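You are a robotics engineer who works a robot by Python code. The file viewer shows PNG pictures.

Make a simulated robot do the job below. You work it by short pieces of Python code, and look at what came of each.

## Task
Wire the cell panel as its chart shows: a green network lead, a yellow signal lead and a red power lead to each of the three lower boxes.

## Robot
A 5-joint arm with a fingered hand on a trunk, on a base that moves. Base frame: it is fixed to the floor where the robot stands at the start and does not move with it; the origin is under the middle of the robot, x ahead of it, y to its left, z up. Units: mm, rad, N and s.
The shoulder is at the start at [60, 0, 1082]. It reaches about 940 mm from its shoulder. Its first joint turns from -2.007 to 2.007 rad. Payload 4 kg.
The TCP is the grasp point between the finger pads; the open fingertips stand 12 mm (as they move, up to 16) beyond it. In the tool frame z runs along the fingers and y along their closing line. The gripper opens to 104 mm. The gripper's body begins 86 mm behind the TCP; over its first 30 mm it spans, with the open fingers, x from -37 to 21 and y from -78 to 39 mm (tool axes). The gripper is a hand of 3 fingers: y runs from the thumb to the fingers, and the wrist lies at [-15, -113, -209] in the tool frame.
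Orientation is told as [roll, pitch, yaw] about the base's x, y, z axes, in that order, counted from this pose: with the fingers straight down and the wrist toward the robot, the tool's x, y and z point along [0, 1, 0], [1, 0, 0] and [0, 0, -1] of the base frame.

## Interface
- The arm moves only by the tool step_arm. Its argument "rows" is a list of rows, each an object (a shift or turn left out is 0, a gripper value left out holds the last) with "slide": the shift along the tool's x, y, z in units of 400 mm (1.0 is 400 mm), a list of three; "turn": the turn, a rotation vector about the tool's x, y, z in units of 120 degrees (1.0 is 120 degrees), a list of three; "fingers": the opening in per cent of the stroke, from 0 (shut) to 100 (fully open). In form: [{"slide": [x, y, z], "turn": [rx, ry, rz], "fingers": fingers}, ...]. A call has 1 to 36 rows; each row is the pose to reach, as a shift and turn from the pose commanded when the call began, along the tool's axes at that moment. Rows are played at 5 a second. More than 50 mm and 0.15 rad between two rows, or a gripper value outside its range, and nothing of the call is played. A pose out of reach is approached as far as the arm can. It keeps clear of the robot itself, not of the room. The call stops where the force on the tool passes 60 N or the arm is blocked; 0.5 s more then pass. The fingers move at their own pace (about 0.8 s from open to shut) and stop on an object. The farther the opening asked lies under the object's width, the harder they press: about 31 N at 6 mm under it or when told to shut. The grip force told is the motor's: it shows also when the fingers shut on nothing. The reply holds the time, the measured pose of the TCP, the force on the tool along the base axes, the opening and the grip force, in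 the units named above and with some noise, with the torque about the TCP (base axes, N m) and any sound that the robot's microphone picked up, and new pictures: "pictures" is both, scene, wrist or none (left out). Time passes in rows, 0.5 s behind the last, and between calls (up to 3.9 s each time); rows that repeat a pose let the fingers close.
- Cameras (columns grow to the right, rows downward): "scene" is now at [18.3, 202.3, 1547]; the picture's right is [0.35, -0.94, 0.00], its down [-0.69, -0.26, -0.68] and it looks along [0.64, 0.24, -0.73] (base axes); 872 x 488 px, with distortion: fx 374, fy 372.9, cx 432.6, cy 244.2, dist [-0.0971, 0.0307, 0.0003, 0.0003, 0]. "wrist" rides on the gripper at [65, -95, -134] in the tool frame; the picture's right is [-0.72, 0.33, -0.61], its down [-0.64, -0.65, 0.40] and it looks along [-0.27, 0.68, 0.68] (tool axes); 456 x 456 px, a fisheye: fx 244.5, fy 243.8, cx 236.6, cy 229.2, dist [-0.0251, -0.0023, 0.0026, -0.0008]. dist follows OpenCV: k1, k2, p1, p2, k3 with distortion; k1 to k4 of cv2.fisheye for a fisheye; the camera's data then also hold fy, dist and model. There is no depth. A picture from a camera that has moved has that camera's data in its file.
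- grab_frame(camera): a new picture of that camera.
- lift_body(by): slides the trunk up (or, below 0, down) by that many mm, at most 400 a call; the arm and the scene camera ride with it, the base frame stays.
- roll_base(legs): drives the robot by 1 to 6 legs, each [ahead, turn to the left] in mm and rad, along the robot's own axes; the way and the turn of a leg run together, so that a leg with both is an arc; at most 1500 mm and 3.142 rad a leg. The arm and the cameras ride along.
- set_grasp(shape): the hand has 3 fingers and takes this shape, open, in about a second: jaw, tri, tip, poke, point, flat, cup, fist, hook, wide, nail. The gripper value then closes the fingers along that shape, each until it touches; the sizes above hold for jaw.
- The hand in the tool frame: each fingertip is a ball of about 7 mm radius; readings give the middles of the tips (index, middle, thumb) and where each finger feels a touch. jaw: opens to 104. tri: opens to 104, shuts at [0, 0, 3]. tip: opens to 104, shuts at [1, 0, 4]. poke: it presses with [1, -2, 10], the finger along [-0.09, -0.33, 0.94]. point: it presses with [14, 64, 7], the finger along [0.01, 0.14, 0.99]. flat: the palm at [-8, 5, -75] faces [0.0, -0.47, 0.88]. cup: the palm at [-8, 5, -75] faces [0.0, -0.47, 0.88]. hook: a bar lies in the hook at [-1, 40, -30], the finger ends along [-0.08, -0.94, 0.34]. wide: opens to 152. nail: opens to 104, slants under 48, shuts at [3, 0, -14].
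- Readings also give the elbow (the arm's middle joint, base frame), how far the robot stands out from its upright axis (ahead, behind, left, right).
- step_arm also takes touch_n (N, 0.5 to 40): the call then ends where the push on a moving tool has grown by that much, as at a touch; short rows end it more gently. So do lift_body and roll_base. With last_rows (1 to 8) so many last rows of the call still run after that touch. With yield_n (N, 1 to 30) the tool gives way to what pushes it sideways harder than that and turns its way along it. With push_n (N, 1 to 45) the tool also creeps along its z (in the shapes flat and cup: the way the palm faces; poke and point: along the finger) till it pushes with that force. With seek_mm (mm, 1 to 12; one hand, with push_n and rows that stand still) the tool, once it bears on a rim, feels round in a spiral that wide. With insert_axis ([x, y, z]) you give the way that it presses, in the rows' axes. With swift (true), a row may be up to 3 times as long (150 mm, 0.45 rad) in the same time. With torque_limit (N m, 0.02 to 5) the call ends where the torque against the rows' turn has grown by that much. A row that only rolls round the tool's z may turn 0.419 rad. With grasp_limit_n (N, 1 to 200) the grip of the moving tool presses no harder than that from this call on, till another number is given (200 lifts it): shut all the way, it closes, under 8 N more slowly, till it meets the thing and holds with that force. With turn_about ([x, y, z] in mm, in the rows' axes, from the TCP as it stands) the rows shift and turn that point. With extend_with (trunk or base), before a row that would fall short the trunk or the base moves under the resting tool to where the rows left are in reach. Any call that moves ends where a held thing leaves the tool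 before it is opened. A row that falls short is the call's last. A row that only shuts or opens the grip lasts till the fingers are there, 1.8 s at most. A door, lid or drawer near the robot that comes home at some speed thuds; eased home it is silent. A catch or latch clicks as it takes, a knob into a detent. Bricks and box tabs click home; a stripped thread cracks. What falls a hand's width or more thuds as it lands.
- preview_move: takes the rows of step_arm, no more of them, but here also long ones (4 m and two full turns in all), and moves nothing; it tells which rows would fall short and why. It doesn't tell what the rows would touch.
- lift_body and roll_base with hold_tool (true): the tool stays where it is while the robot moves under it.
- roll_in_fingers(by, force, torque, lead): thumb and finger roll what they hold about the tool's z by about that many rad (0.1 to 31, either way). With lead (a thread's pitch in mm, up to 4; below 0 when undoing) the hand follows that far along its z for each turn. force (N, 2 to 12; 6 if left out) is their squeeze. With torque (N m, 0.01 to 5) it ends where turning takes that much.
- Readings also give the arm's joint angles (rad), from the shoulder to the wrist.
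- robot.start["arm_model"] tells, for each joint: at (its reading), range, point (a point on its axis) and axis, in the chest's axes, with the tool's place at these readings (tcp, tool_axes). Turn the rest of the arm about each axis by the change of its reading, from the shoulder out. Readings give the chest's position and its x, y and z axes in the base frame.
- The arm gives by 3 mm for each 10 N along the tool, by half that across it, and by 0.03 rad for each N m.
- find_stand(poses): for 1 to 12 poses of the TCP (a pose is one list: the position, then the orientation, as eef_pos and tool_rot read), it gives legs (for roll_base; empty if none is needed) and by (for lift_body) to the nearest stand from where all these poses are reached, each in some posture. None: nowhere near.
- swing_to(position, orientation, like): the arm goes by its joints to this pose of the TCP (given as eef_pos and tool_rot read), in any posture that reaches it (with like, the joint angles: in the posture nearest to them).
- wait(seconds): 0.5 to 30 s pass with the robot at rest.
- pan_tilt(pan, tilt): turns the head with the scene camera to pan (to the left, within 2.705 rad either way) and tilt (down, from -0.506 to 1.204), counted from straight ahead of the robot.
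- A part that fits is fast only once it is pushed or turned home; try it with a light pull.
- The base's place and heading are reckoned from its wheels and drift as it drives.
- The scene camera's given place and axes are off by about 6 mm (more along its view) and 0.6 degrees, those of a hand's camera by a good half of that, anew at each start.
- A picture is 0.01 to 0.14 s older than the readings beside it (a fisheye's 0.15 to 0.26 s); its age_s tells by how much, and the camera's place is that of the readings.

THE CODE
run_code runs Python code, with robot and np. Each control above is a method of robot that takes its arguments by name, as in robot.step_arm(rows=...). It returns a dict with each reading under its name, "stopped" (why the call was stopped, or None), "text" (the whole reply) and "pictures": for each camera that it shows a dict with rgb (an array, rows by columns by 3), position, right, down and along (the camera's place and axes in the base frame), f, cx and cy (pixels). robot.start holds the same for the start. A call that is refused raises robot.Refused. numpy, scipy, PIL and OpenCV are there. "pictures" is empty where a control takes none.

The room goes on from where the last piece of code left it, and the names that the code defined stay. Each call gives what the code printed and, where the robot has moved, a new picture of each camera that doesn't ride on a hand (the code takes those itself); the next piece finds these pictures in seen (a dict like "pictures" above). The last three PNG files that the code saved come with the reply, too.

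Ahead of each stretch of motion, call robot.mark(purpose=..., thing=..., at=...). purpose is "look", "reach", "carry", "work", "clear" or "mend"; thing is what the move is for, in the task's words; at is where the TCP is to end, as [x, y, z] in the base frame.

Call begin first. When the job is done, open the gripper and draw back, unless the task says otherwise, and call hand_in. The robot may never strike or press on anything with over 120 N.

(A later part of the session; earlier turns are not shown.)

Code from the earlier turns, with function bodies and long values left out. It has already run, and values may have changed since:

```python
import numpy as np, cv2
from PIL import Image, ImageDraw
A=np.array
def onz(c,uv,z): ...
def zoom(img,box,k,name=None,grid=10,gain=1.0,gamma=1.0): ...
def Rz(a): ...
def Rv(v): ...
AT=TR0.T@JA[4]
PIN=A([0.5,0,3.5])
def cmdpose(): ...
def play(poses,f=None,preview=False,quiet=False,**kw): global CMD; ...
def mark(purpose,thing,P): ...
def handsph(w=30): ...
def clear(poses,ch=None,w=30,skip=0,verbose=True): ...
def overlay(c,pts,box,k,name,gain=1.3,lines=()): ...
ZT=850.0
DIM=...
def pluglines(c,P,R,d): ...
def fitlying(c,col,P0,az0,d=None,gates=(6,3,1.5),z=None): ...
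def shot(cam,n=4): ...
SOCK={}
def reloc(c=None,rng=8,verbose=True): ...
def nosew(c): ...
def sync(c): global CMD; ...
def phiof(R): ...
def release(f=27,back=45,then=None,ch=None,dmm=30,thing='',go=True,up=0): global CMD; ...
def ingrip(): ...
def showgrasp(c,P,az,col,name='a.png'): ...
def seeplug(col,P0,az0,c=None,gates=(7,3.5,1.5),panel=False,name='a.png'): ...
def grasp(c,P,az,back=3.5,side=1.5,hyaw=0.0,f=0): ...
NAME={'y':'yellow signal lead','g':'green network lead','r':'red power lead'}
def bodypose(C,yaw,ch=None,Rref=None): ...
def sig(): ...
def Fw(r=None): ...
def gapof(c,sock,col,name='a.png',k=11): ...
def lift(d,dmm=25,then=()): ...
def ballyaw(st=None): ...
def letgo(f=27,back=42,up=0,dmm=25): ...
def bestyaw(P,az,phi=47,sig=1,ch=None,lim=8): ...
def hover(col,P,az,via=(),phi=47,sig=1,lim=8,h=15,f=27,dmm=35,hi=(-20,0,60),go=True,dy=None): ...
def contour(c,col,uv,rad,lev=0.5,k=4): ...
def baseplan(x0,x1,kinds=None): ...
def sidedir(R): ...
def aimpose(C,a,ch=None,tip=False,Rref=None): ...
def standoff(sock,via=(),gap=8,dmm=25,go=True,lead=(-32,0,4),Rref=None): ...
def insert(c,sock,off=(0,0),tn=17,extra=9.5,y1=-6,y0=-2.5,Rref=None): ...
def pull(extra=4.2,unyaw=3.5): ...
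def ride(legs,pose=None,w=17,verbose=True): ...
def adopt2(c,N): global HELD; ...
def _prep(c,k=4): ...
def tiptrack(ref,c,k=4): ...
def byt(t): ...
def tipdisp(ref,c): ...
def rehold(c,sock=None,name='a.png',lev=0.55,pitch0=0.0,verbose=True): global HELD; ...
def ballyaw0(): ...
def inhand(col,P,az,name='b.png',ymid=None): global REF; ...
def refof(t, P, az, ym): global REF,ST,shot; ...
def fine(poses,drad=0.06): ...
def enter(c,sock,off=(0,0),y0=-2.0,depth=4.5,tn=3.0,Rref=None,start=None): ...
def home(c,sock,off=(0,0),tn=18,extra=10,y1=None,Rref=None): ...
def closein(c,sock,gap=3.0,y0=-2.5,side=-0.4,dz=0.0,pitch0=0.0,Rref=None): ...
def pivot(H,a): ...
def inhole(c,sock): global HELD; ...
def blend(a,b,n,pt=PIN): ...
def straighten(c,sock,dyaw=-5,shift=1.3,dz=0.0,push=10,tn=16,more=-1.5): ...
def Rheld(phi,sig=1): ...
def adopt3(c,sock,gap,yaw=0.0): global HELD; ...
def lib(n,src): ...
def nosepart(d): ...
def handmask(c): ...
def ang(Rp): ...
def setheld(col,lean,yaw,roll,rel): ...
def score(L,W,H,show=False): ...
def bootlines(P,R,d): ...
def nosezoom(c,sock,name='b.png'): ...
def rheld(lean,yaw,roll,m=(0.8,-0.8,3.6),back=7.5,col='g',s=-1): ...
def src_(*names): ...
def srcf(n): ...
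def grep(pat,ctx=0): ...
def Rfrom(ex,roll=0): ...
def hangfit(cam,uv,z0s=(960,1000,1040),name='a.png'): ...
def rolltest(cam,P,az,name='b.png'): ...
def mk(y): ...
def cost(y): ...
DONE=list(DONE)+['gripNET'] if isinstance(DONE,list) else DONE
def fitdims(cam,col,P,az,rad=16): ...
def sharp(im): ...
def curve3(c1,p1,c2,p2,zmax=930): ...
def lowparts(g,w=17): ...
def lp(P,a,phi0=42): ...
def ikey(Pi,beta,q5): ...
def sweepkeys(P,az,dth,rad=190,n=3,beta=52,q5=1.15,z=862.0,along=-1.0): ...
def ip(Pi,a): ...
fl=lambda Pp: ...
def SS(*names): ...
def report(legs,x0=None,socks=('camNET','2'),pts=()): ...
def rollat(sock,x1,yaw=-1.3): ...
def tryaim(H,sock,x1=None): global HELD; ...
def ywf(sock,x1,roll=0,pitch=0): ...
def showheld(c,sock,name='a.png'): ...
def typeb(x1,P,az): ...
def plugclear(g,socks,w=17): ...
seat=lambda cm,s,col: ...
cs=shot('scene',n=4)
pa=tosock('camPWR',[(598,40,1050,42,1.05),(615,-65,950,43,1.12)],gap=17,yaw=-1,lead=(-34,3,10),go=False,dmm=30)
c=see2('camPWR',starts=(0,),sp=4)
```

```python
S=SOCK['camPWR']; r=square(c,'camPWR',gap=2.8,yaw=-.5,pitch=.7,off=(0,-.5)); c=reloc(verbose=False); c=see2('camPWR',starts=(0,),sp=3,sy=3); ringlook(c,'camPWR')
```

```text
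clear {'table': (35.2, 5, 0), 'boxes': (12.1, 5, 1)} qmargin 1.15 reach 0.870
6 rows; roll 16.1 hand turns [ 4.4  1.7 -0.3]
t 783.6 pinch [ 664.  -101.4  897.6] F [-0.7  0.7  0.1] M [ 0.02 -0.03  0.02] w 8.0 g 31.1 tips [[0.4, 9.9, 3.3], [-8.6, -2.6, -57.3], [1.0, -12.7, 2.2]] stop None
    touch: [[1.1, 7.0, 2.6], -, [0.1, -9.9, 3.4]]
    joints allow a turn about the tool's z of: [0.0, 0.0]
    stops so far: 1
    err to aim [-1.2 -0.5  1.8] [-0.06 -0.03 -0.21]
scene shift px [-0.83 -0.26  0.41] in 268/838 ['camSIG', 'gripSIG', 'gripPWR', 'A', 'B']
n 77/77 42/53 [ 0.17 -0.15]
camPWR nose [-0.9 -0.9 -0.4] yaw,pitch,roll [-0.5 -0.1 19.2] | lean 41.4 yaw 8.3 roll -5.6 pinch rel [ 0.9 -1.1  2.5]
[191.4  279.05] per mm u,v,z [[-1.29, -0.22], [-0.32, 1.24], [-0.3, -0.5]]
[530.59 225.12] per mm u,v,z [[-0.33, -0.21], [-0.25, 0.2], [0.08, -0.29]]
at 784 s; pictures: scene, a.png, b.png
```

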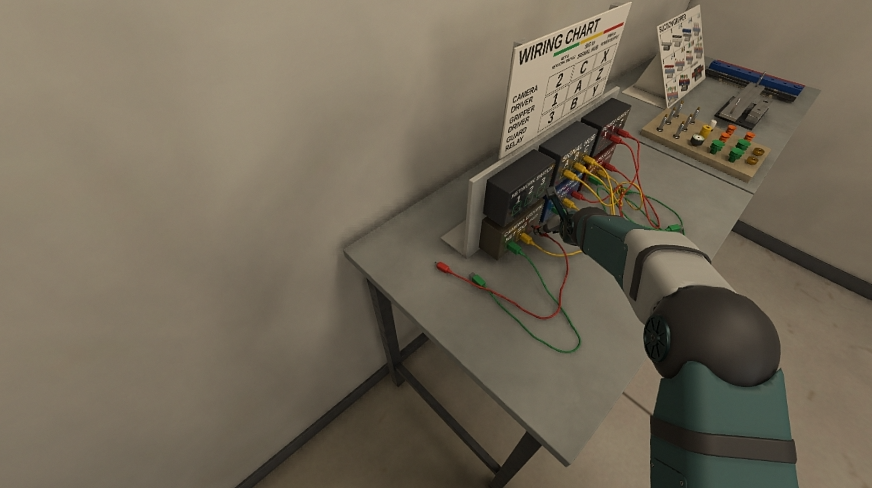

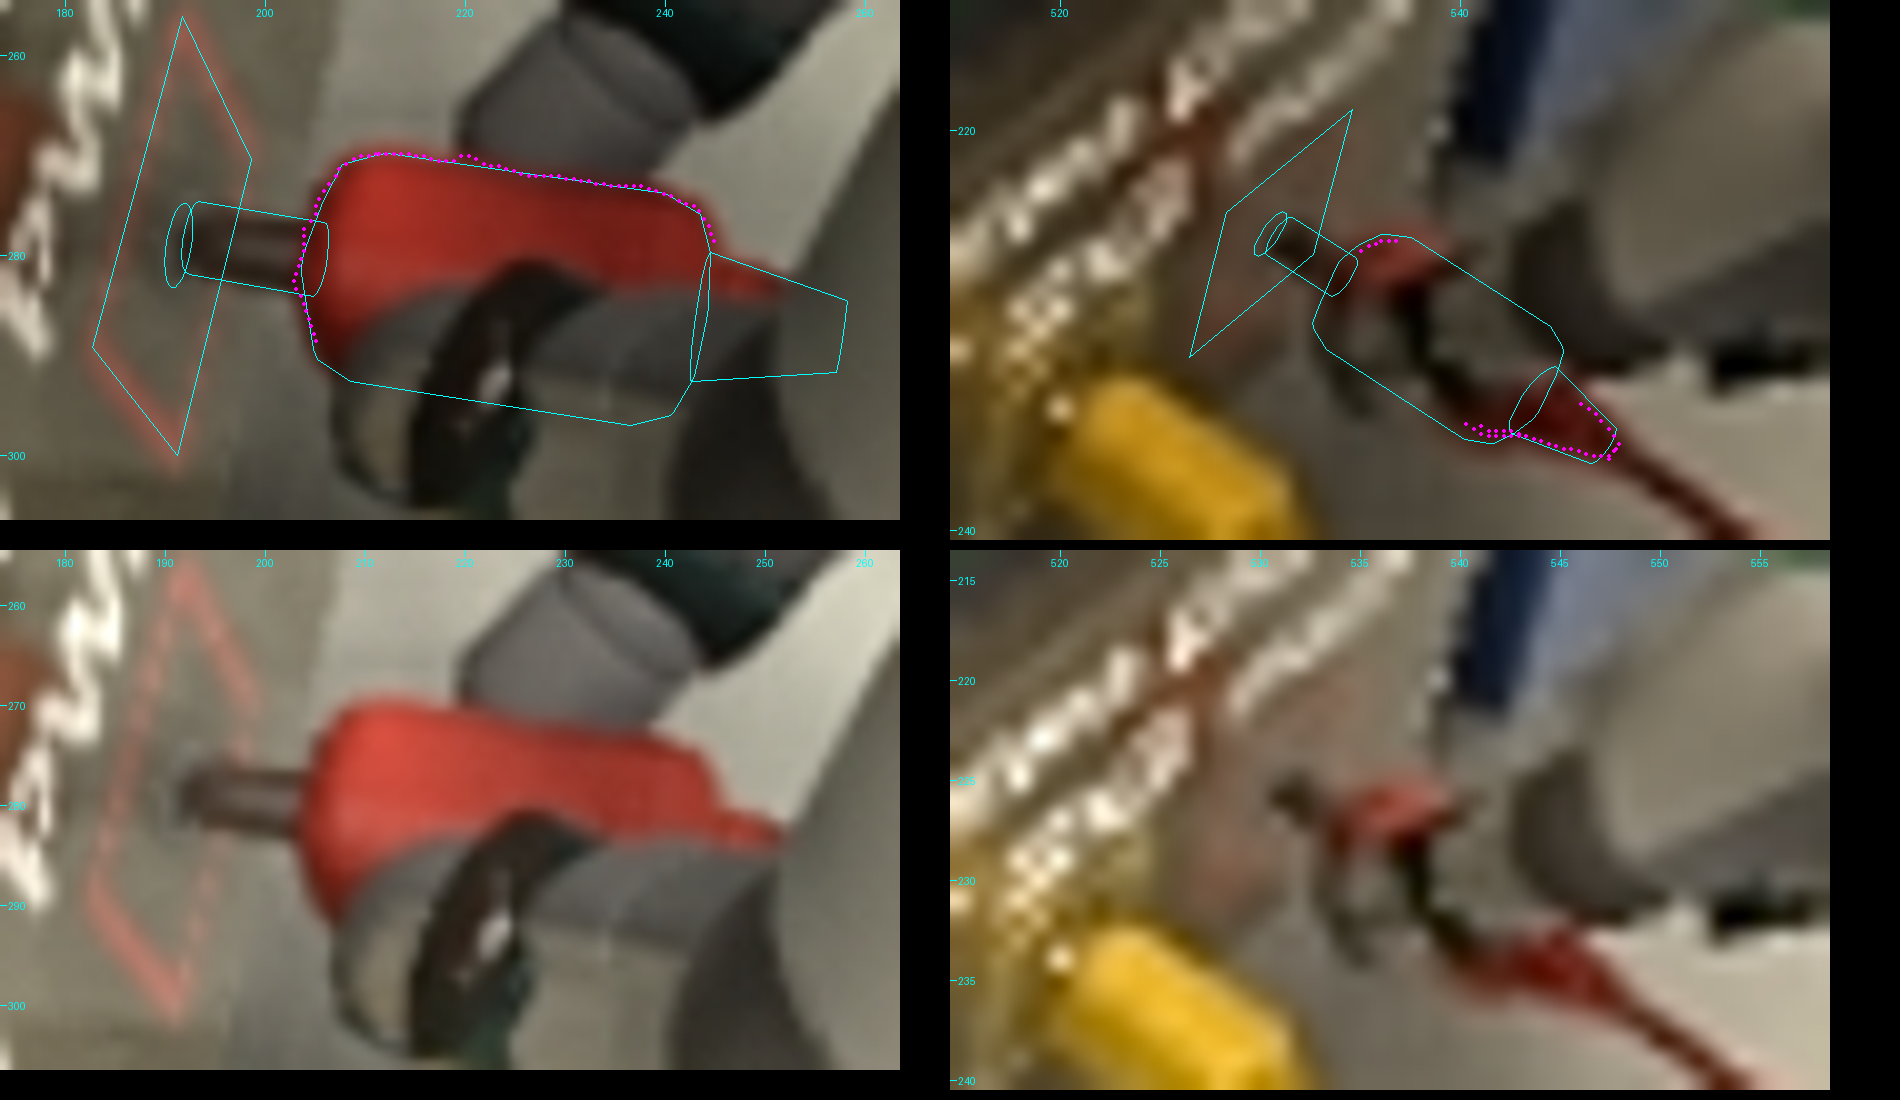

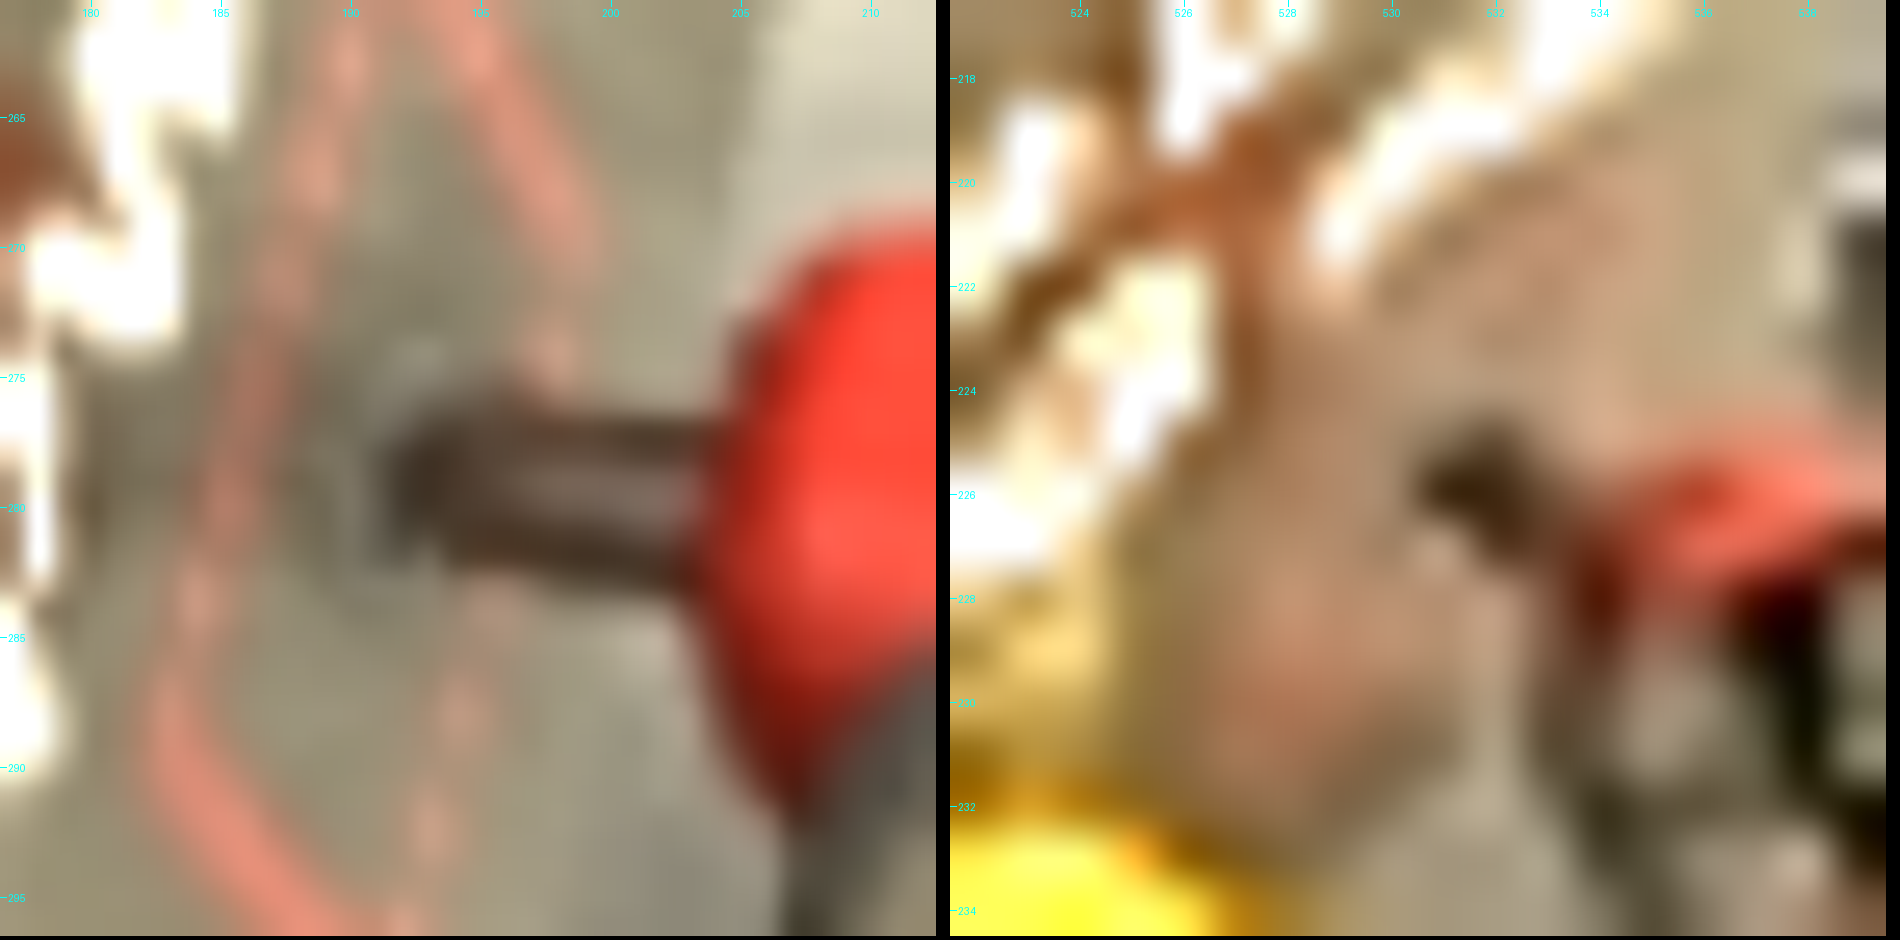

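```python
mark('work',NAME['r'],S+[-14,0,2]); ok=feed(c,.5,0,6.5,back=.3); c=reloc(verbose=False); c=see2('camPWR',starts=(0,),sp=3,sy=3); ringlook(c,'camPWR')
```

```text
hand turns [ 0.2 -0.2  0.3]
t 785.8 pinch [ 672.5 -102.5  895. ] F [-2.3 -0.1  0.3] M [ 0.01 -0.01  0.  ] w 7.9 g 30.9 tips [[0.4, 9.9, 3.3], [-8.6, -2.6, -57.3], [1.0, -12.7, 2.2]] stop stopped in row 9: the force on the tool changed by as much as was asked; the commanded pose now lies on the row's line, as far along as the tool got
    touch: [[1.5, 6.6, 3.7], -, [0.4, -9.3, 2.8]]
    joints allow a turn about the tool's z of: [0.0, 0.0]
    stops so far: 1
    stopped in row 9: the force on the tool changed by as much as was asked; the commanded pose now lies on the row's line, as far along as the tool got
    err to aim [-0.9 -0.9 -0.5] [-0.15 -0.19 -0.13]
scene shift px [-0.29 -0.59  0.3 ] in 257/812 ['camSIG', 'gripSIG', 'gripPWR', 'A', 'B']
n 76/76 38/50 [0.29 0.02]
camPWR nose [ 2.6 -0.4  0.5] yaw,pitch,roll [ 1.1  1.7 17.4] | lean 40.1 yaw 10.2 roll -4.0 pinch rel [ 1.4 -1.1  2.9]
[196.81 280.39] per mm u,v,z [[-1.3, -0.22], [-0.31, 1.25], [-0.28, -0.5]]
[530.65 225.09] per mm u,v,z [[-0.33, -0.21], [-0.25, 0.2], [0.07, -0.29]]
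at 786 s; pictures: scene, a.png, b.png
```

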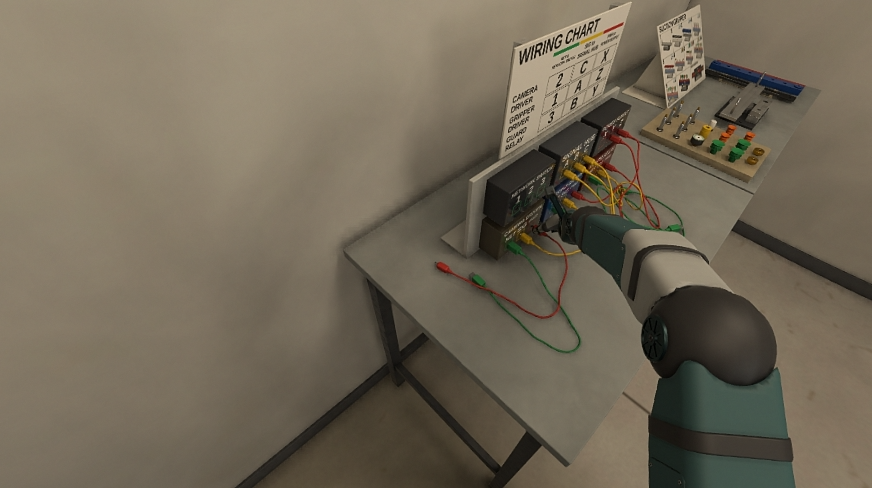

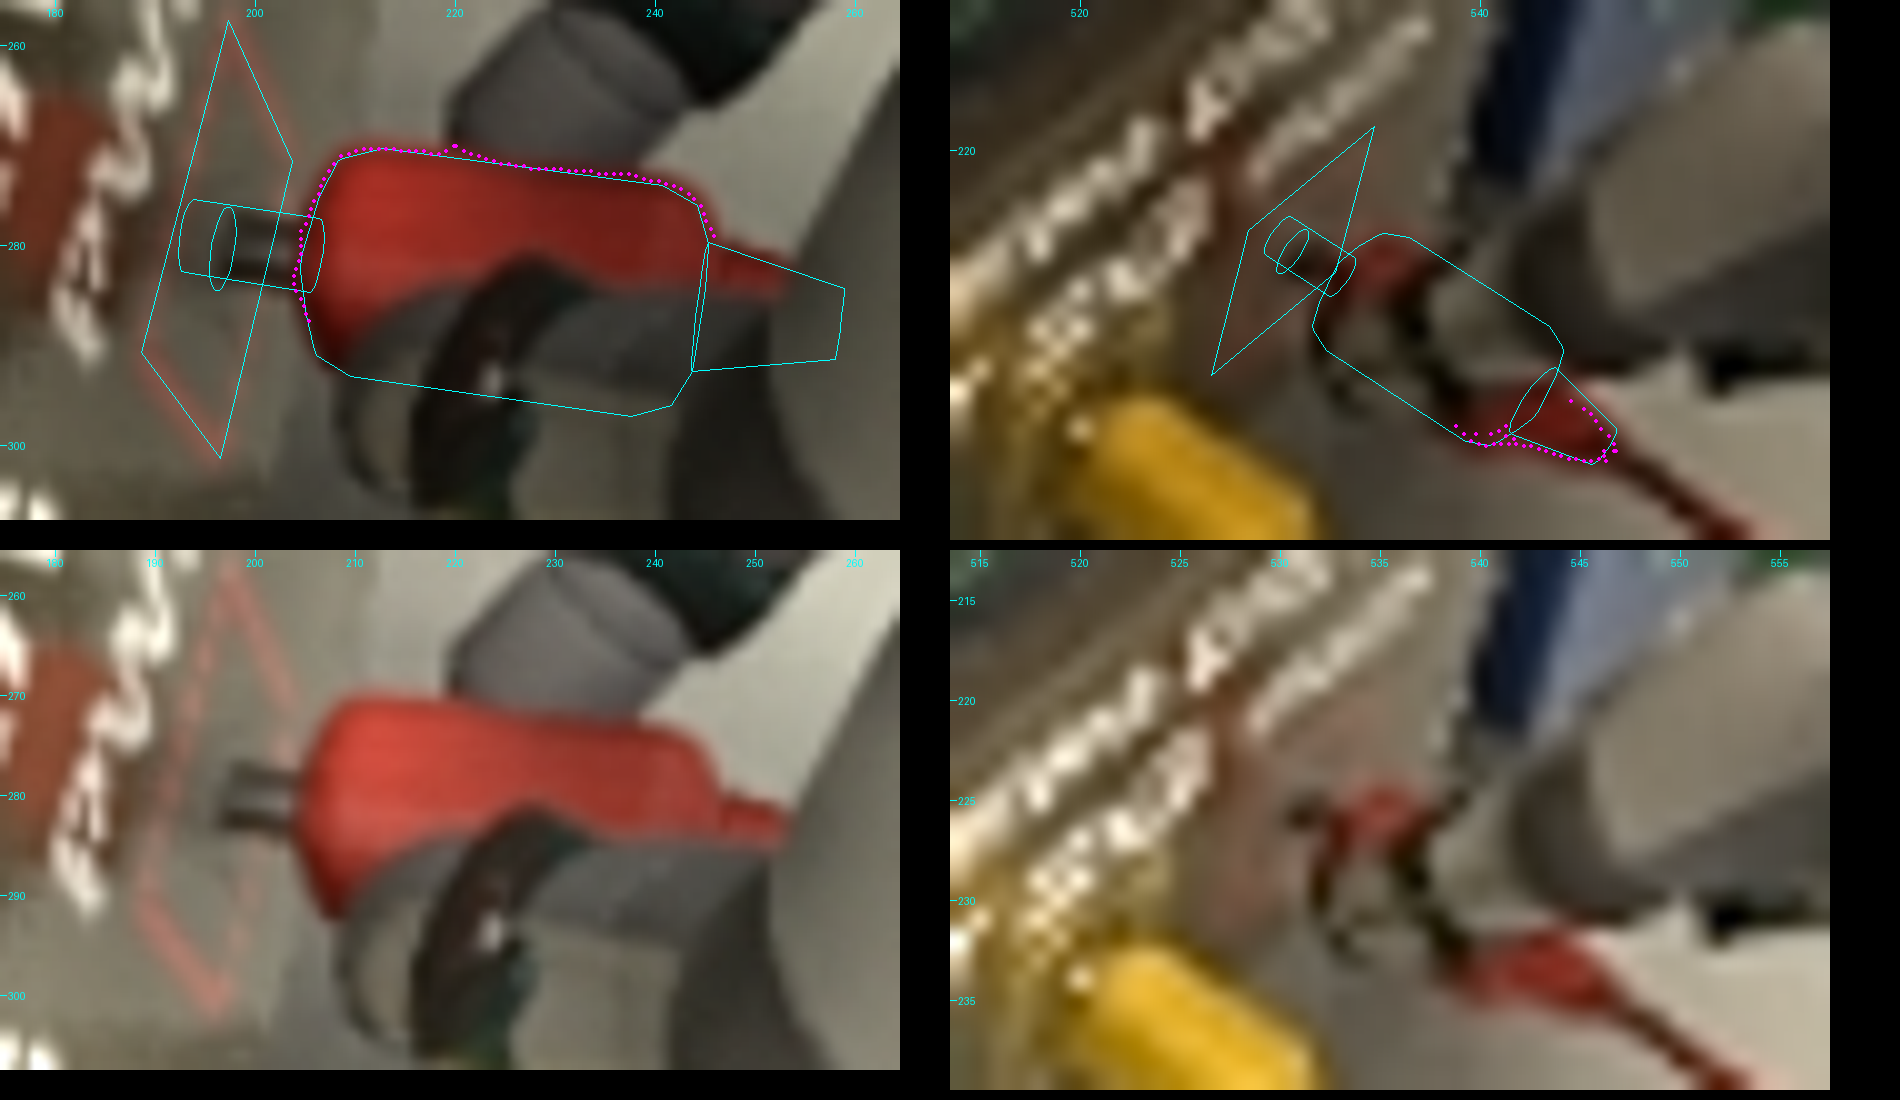

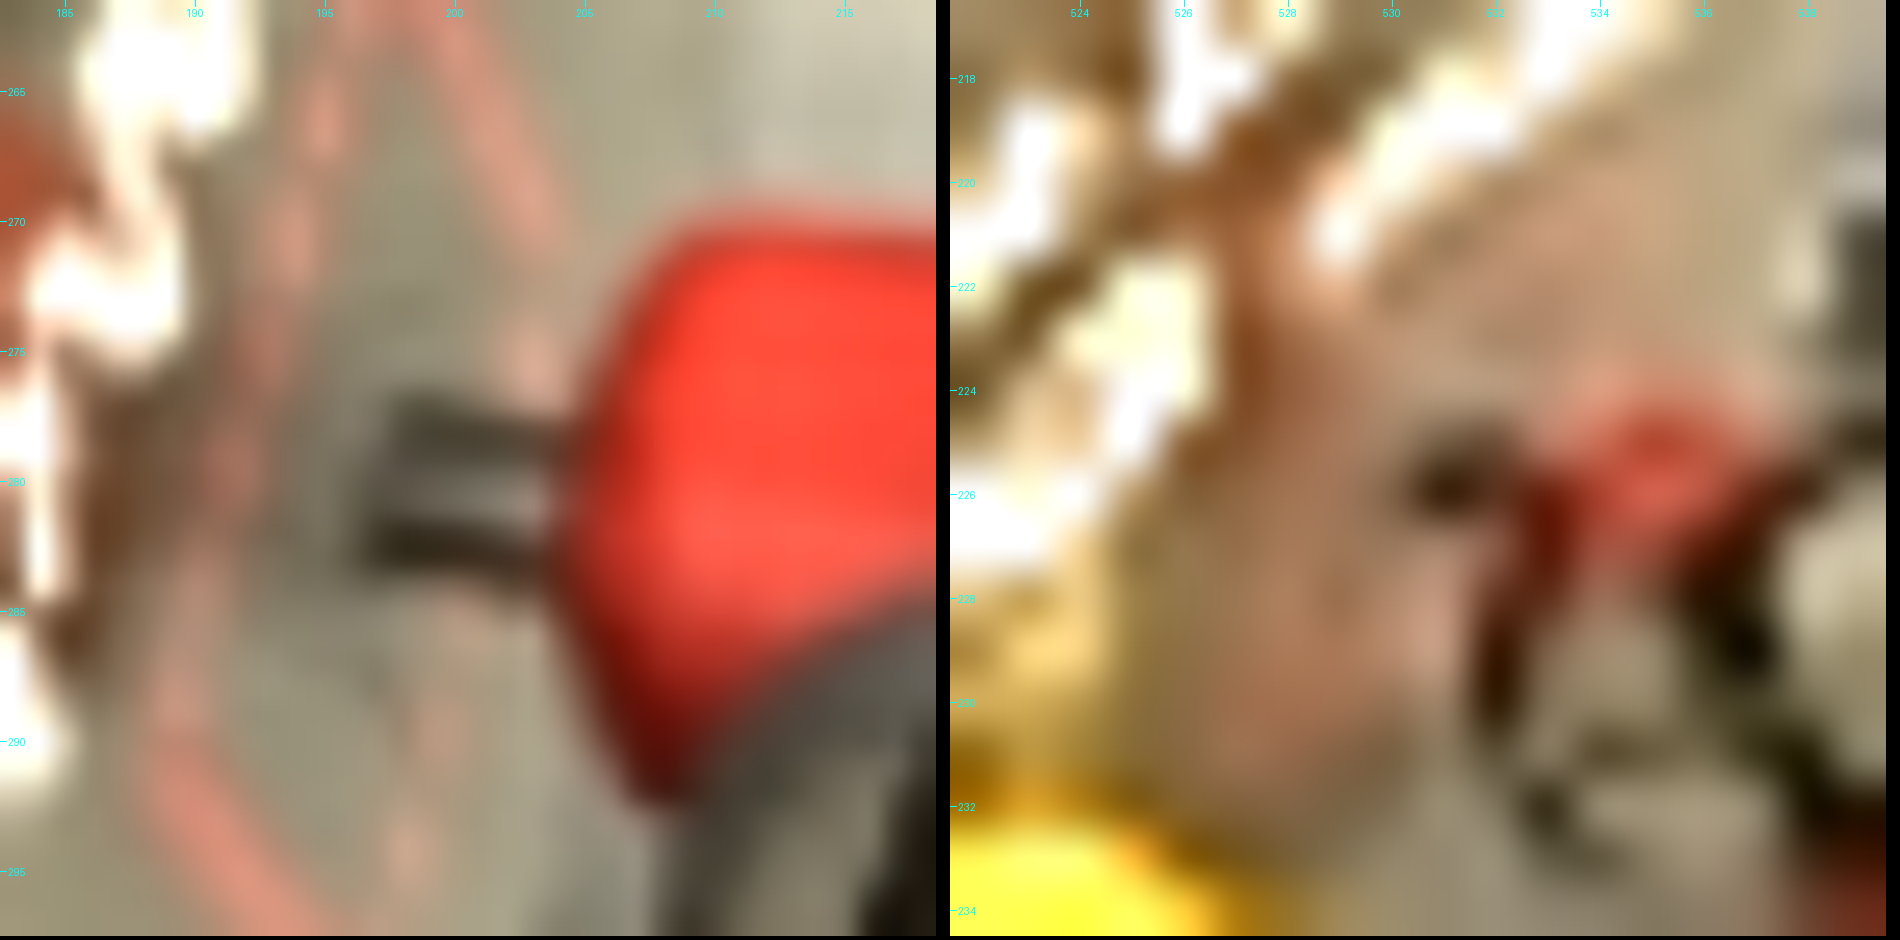

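```python
sync(c); p,R=cmdpose(); Rn=R@Rv(AT*np.radians(4.5)); Pn=p+R@PIN+[9,0,.5]; C,Rr=handsph(17); Pw=Pn-Rn@PIN+C@Rn.T; dd=691-Pw[:,0]-Rr; print(dd.round(0))
assert dd[2:].min()>3
ok,c=presshome(c,'camPWR',dv=-.2,dz=.4,turn=4,L=18)
```

```text
[ 7.  1. 21. 11. 37. 25. 33. 42. 33. 37. 51. 50. 57. 64. 67. 73. 98. 18. 47.]
hand turns [ 2.1 -2.5 -2.4]
t 788.9 pinch [ 678.2 -101.8  896.1] F [-8.2 -1.7  1.6] M [-0.01  0.03  0.  ] w 7.8 g 31.1 tips [[0.4, 9.9, 3.3], [-8.6, -2.6, -57.3], [-1.9, -11.3, 2.7]] stop stopped in row 13: the force on the tool changed by as much as was asked; the commanded pose now lies on the row's line, as far along as the tool got
    touch: [[0.2, 7.2, 4.4], -, [-2.0, -8.9, 2.4]]
    joints allow a turn about the tool's z of: [0.0, 0.0]
    heard: snap
    stops so far: 1
    stopped in row 13: the force on the tool changed by as much as was asked; the commanded pose now lies on the row's line, as far along as the tool got
    err to aim [-11.    0.4  -0.9] [ 0.23 -0.11 -0.79]
snap
t 790.0 pinch [ 677.5 -103.   895.9] F [ 9.9  1.2 -0.2] M [-0.02  0.01 -0.02] w 7.7 g 30.8 tips [[0.4, 9.9, 3.3], [-8.6, -2.6, -57.3], [0.3, -13.2, 1.7]] stop None
    touch: [[1.1, 7.1, 4.7], -, [0.4, -8.2, 3.0]]
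    joints allow a turn about the tool's z of: [0.0, 0.0]
    stops so far: 1
    err to aim [ 7.4 -0.8 -0.6] [-0.08 -0.39  0.07]
pull [ 9.9  1.2 -0.2]
scene shift px [-0.51 -0.75  0.3 ] in 269/857 ['camSIG', 'gripSIG', 'gripPWR', 'A', 'B']
n 83/108 41/61 [0.24 0.02]
camPWR nose [ 8.9 -0.5  0.1] yaw,pitch,roll [ 0.4  4.5 16.6] | lean 38.9 yaw 11.7 roll -2.0 pinch rel [ 0.7 -0.4  3.8]
at 790 s; pictures: scene, a.png
```

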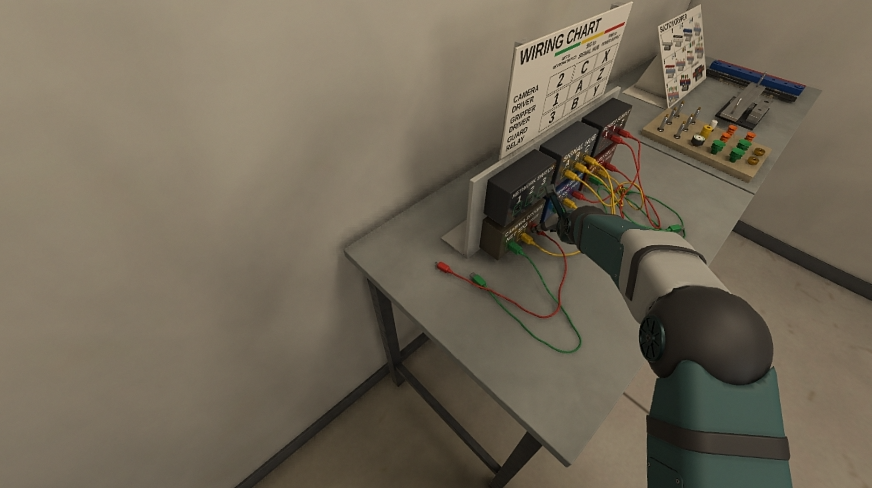

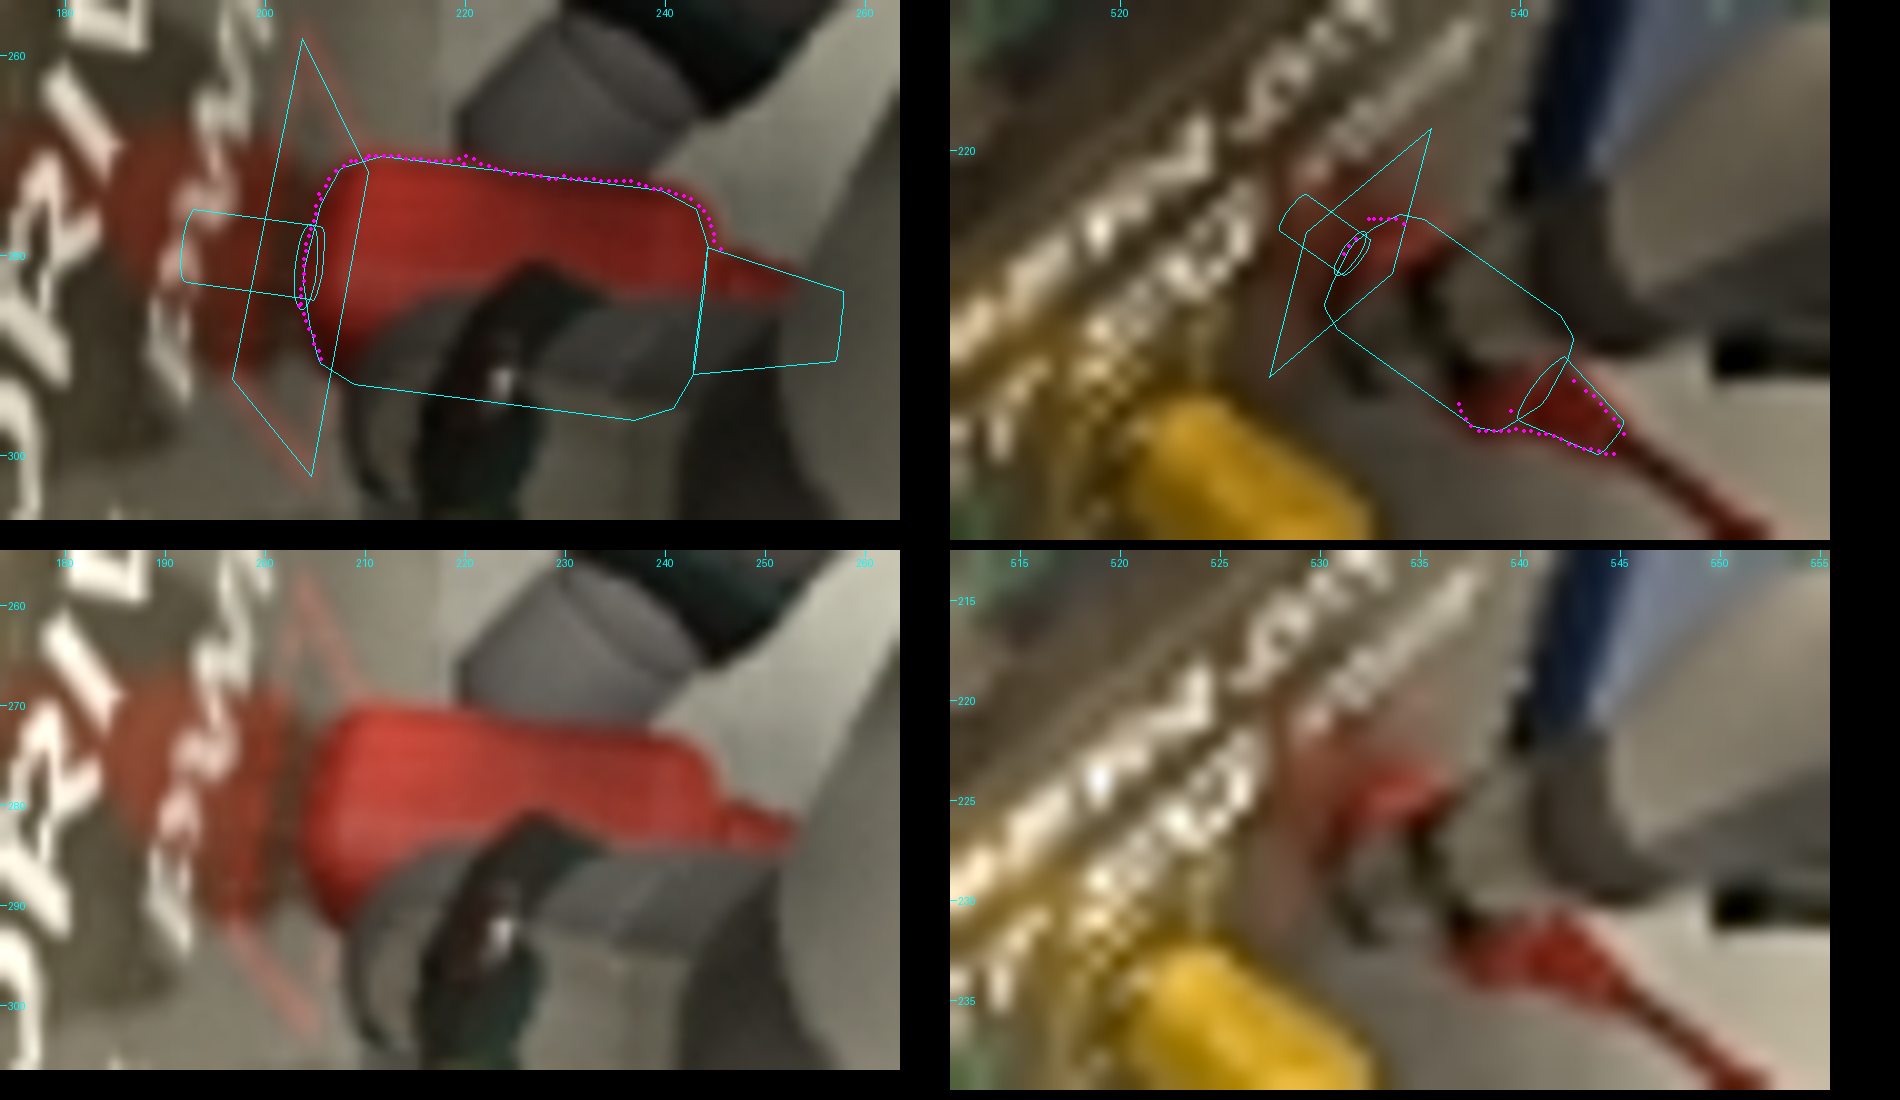

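```python
DONE.append('camPWR'); cf=c['cf']; f=fitlying(cf,'r',onz(cf,A([442.,267.]),857.4),np.radians(15),gates=(2.5,1.5,1)); print(f[0].round(1),np.degrees(f[1]),len(f[2]),f[3])
fg=fitlying(cf,'g',onz(cf,A([478.,281.]),857.2),np.radians(-9),gates=(2.5,1.5,1)); print(fg[0].round(1),np.degrees(fg[1]))
overlay(cf,[],(420,225,600,365),8,'a.png',lines=pluglines(cf,f[0],Rz(f[1]),DIM['r'])+boxlines(fg[0],Rz(fg[1]),DIM['g']),gain=1.4)
Pb=f[0]; azb=np.degrees(f[1]); g=lp(A([Pb[0],Pb[1],859.5]),azb); print('lean',leanof(g[1],1),key5(g).round(2)); clear([g],w=27)
```

```text
[769.4 123.9 857.4] 8.064470243967843 48 0.13693139768970863
[683.7  95.  857.2] -17.901042649551165
lean 64.87643679310676 [769.42 123.88 859.5   19.82   1.3 ]
clear {'table': (0.3, 0, 8), 'boxes': (41.3, 0, 13), 'plate': (10.1, 0, 4), 'foot': (15.5, 0, 8)} qmargin 0.82 reach 0.721
at 790 s; pictures: a.png
```

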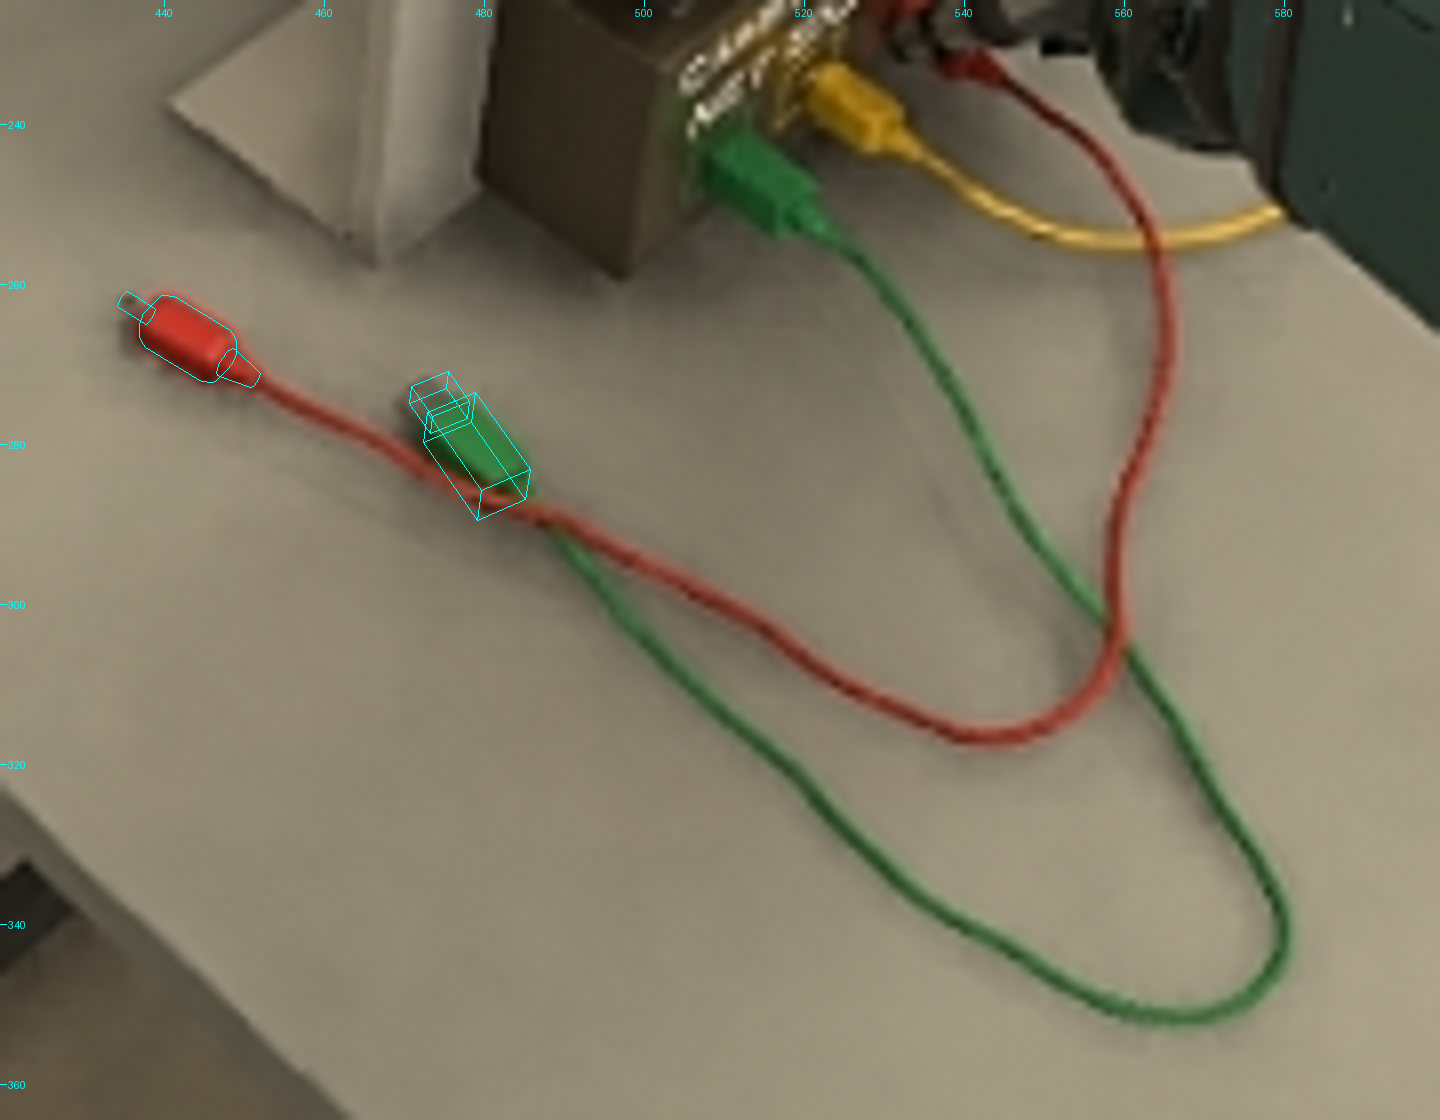

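```python
gq=flatpose(A([Pb[0]-4,Pb[1]+2,ZT+8+24]),50,12); print(gq[2]); kq=key5(gq[:2]); print(kq.round(2))
keys=[(600,-30,965,40,1.15),(640,125,955,34,1.1),(735,138,915,kq[3],kq[4]),kq]
sync(c); pa=letoff(keys,dmm=36,go=False); print([plugclear(g,['camSIG','camPWR'],27) for g in pa[:3]])
r=letoff(keys,dmm=36); mark('reach',NAME['r'],Pb)
c,P,az=seeplug('r',Pb,azb,panel=False,spread=(0,-6,6),gates=(6,3,1.5))
```

```text
12.77469952258583
[765.42 125.88 882.    30.89   1.1 ]
clear {'table': (24.9, 13, 1), 'boxes': (25.2, 0, 1), 'plate': (8.1, 13, 4), 'foot': (32.7, 13, 8)} qmargin 0.44 reach 0.856
15 rows
[{'camSIG': (13.6, 1), 'camPWR': (5.9, 1)}, {'camSIG': (30.8, 1), 'camPWR': (20.6, 0)}, {'camSIG': (47.8, 1), 'camPWR': (41.5, 0)}]
clear {'table': (24.9, 13, 1), 'boxes': (25.2, 0, 1), 'plate': (8.1, 13, 4), 'foot': (32.7, 13, 8)} qmargin 0.44 reach 0.856
15 rows
t 795.2 pinch [763.7 122.4 881.3] F [-0.7  0.3  0.1] M [-0.01 -0.   -0.03] w 28.2 g 0.0 tips [[0.3, 21.6, 4.0], [-8.8, -3.4, -47.5], [0.7, -21.9, 2.5]] stop None
    joints allow a turn about the tool's z of: [0.0, 0.0]
    stops so far: 1
    err to aim [-1.7 -3.5 -0.6] [-0.27  0.15 -0.15]
plug [772.9 122.6 857.4] az 9.1 n 63 e 0.16 pinch rel [-9.1  2.1 24.4] phi 49.8 hand az 12.7
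at 795 s; pictures: scene, a.png
```

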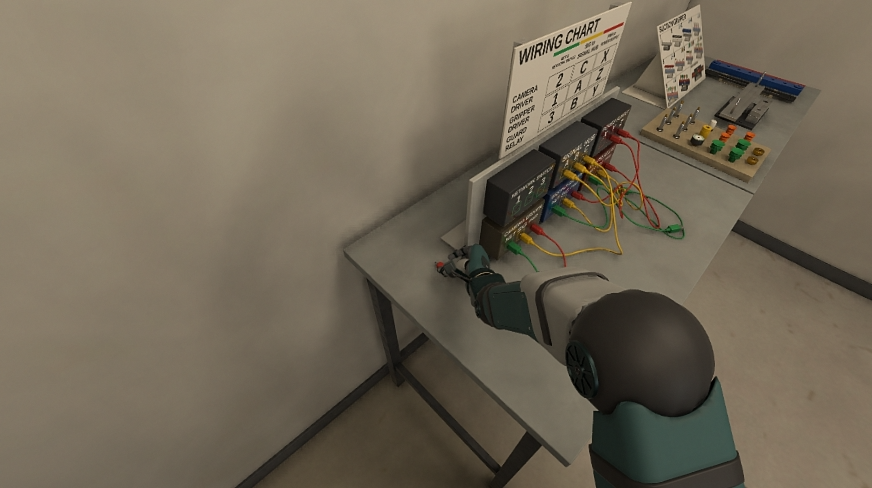

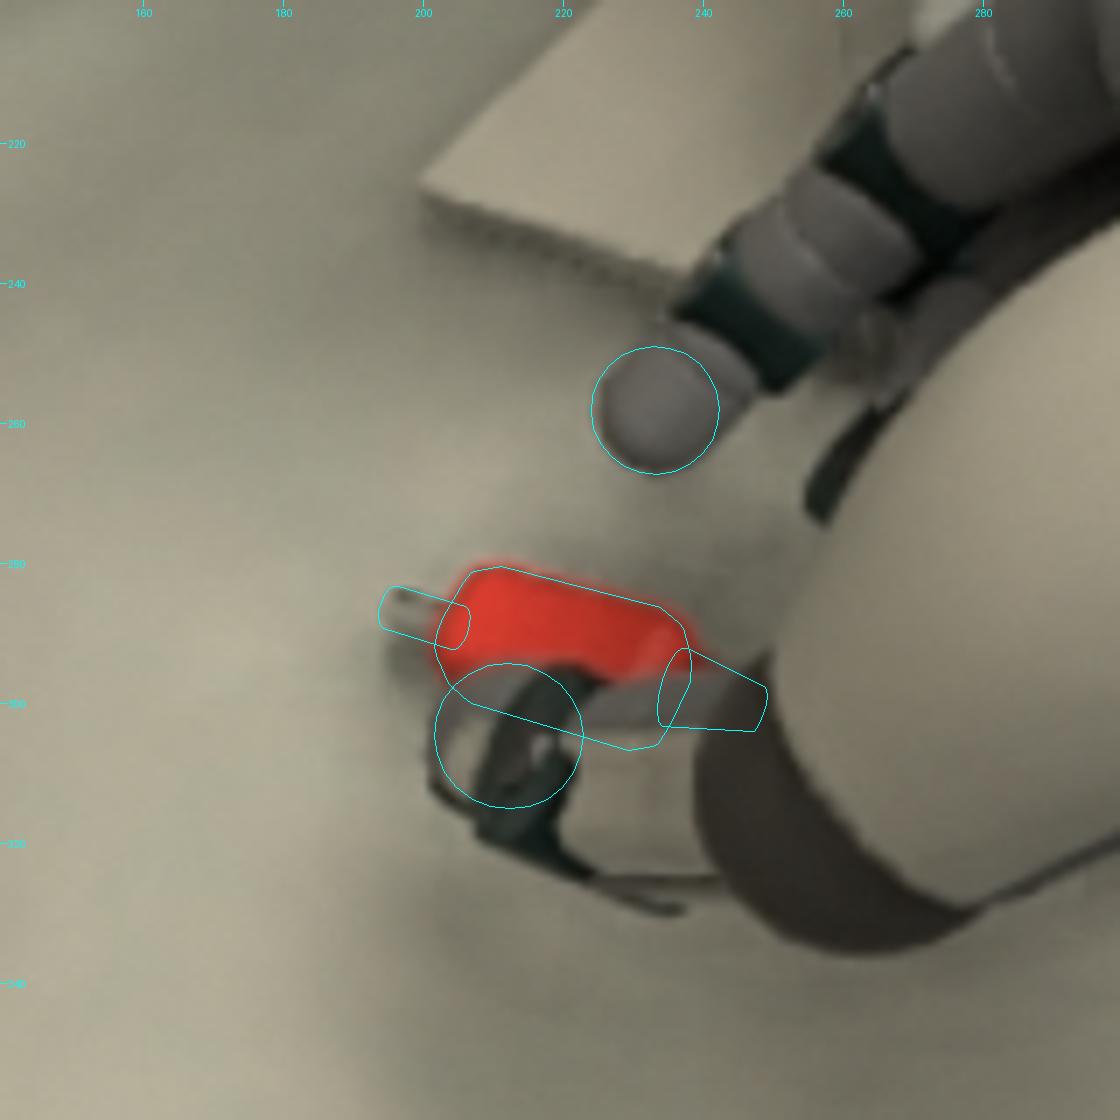

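```python
p,R=c['tool']; T=P+Rz(az)@A([-2.3,0,2.1]); clear([(T-R@PIN,R)],w=27)
ok=descend(c,P,az,back=2.3,side=.2,hyaw=0); print(ok)
c,P,az=seeplug('r',P,np.degrees(az),panel=False,spread=(0,),gates=(3,2,1.5))
```

```text
clear {'table': (2.3, 0, 1), 'boxes': (33.9, 0, 13), 'plate': (4.3, 0, 4), 'foot': (15.0, 0, 8)} qmargin 0.83 reach 0.740
lean -> 50.5
t 798.0 pinch [769.8 123.8 860.6] F [1.1 0.3 1.8] M [ 0.02 -0.    0.  ] w 28.2 g 0.0 tips [[0.3, 21.6, 4.0], [-8.8, -3.4, -47.5], [1.7, -22.3, 2.8]] stop stopped in row 11: the force on the tool changed by as much as was asked; the commanded pose now lies on the row's line, as far along as the tool got
    touch: [-, -, [-5.3, -24.1, 12.5]]
    joints allow a turn about the tool's z of: [0.0, 0.0]
    stops so far: 1
    stopped in row 11: the force on the tool changed by as much as was asked; the commanded pose now lies on the row's line, as far along as the tool got
    err to aim [-0.8  1.3  8.7] [-0.03 -0.03 -0.13]
True
plug [771.6 123.1 857.4] az 11.4 n 100 e 0.35 pinch rel [-3.5  1.9  2.6] phi 50.5 hand az 12.7
at 798 s; pictures: scene, a.png
```

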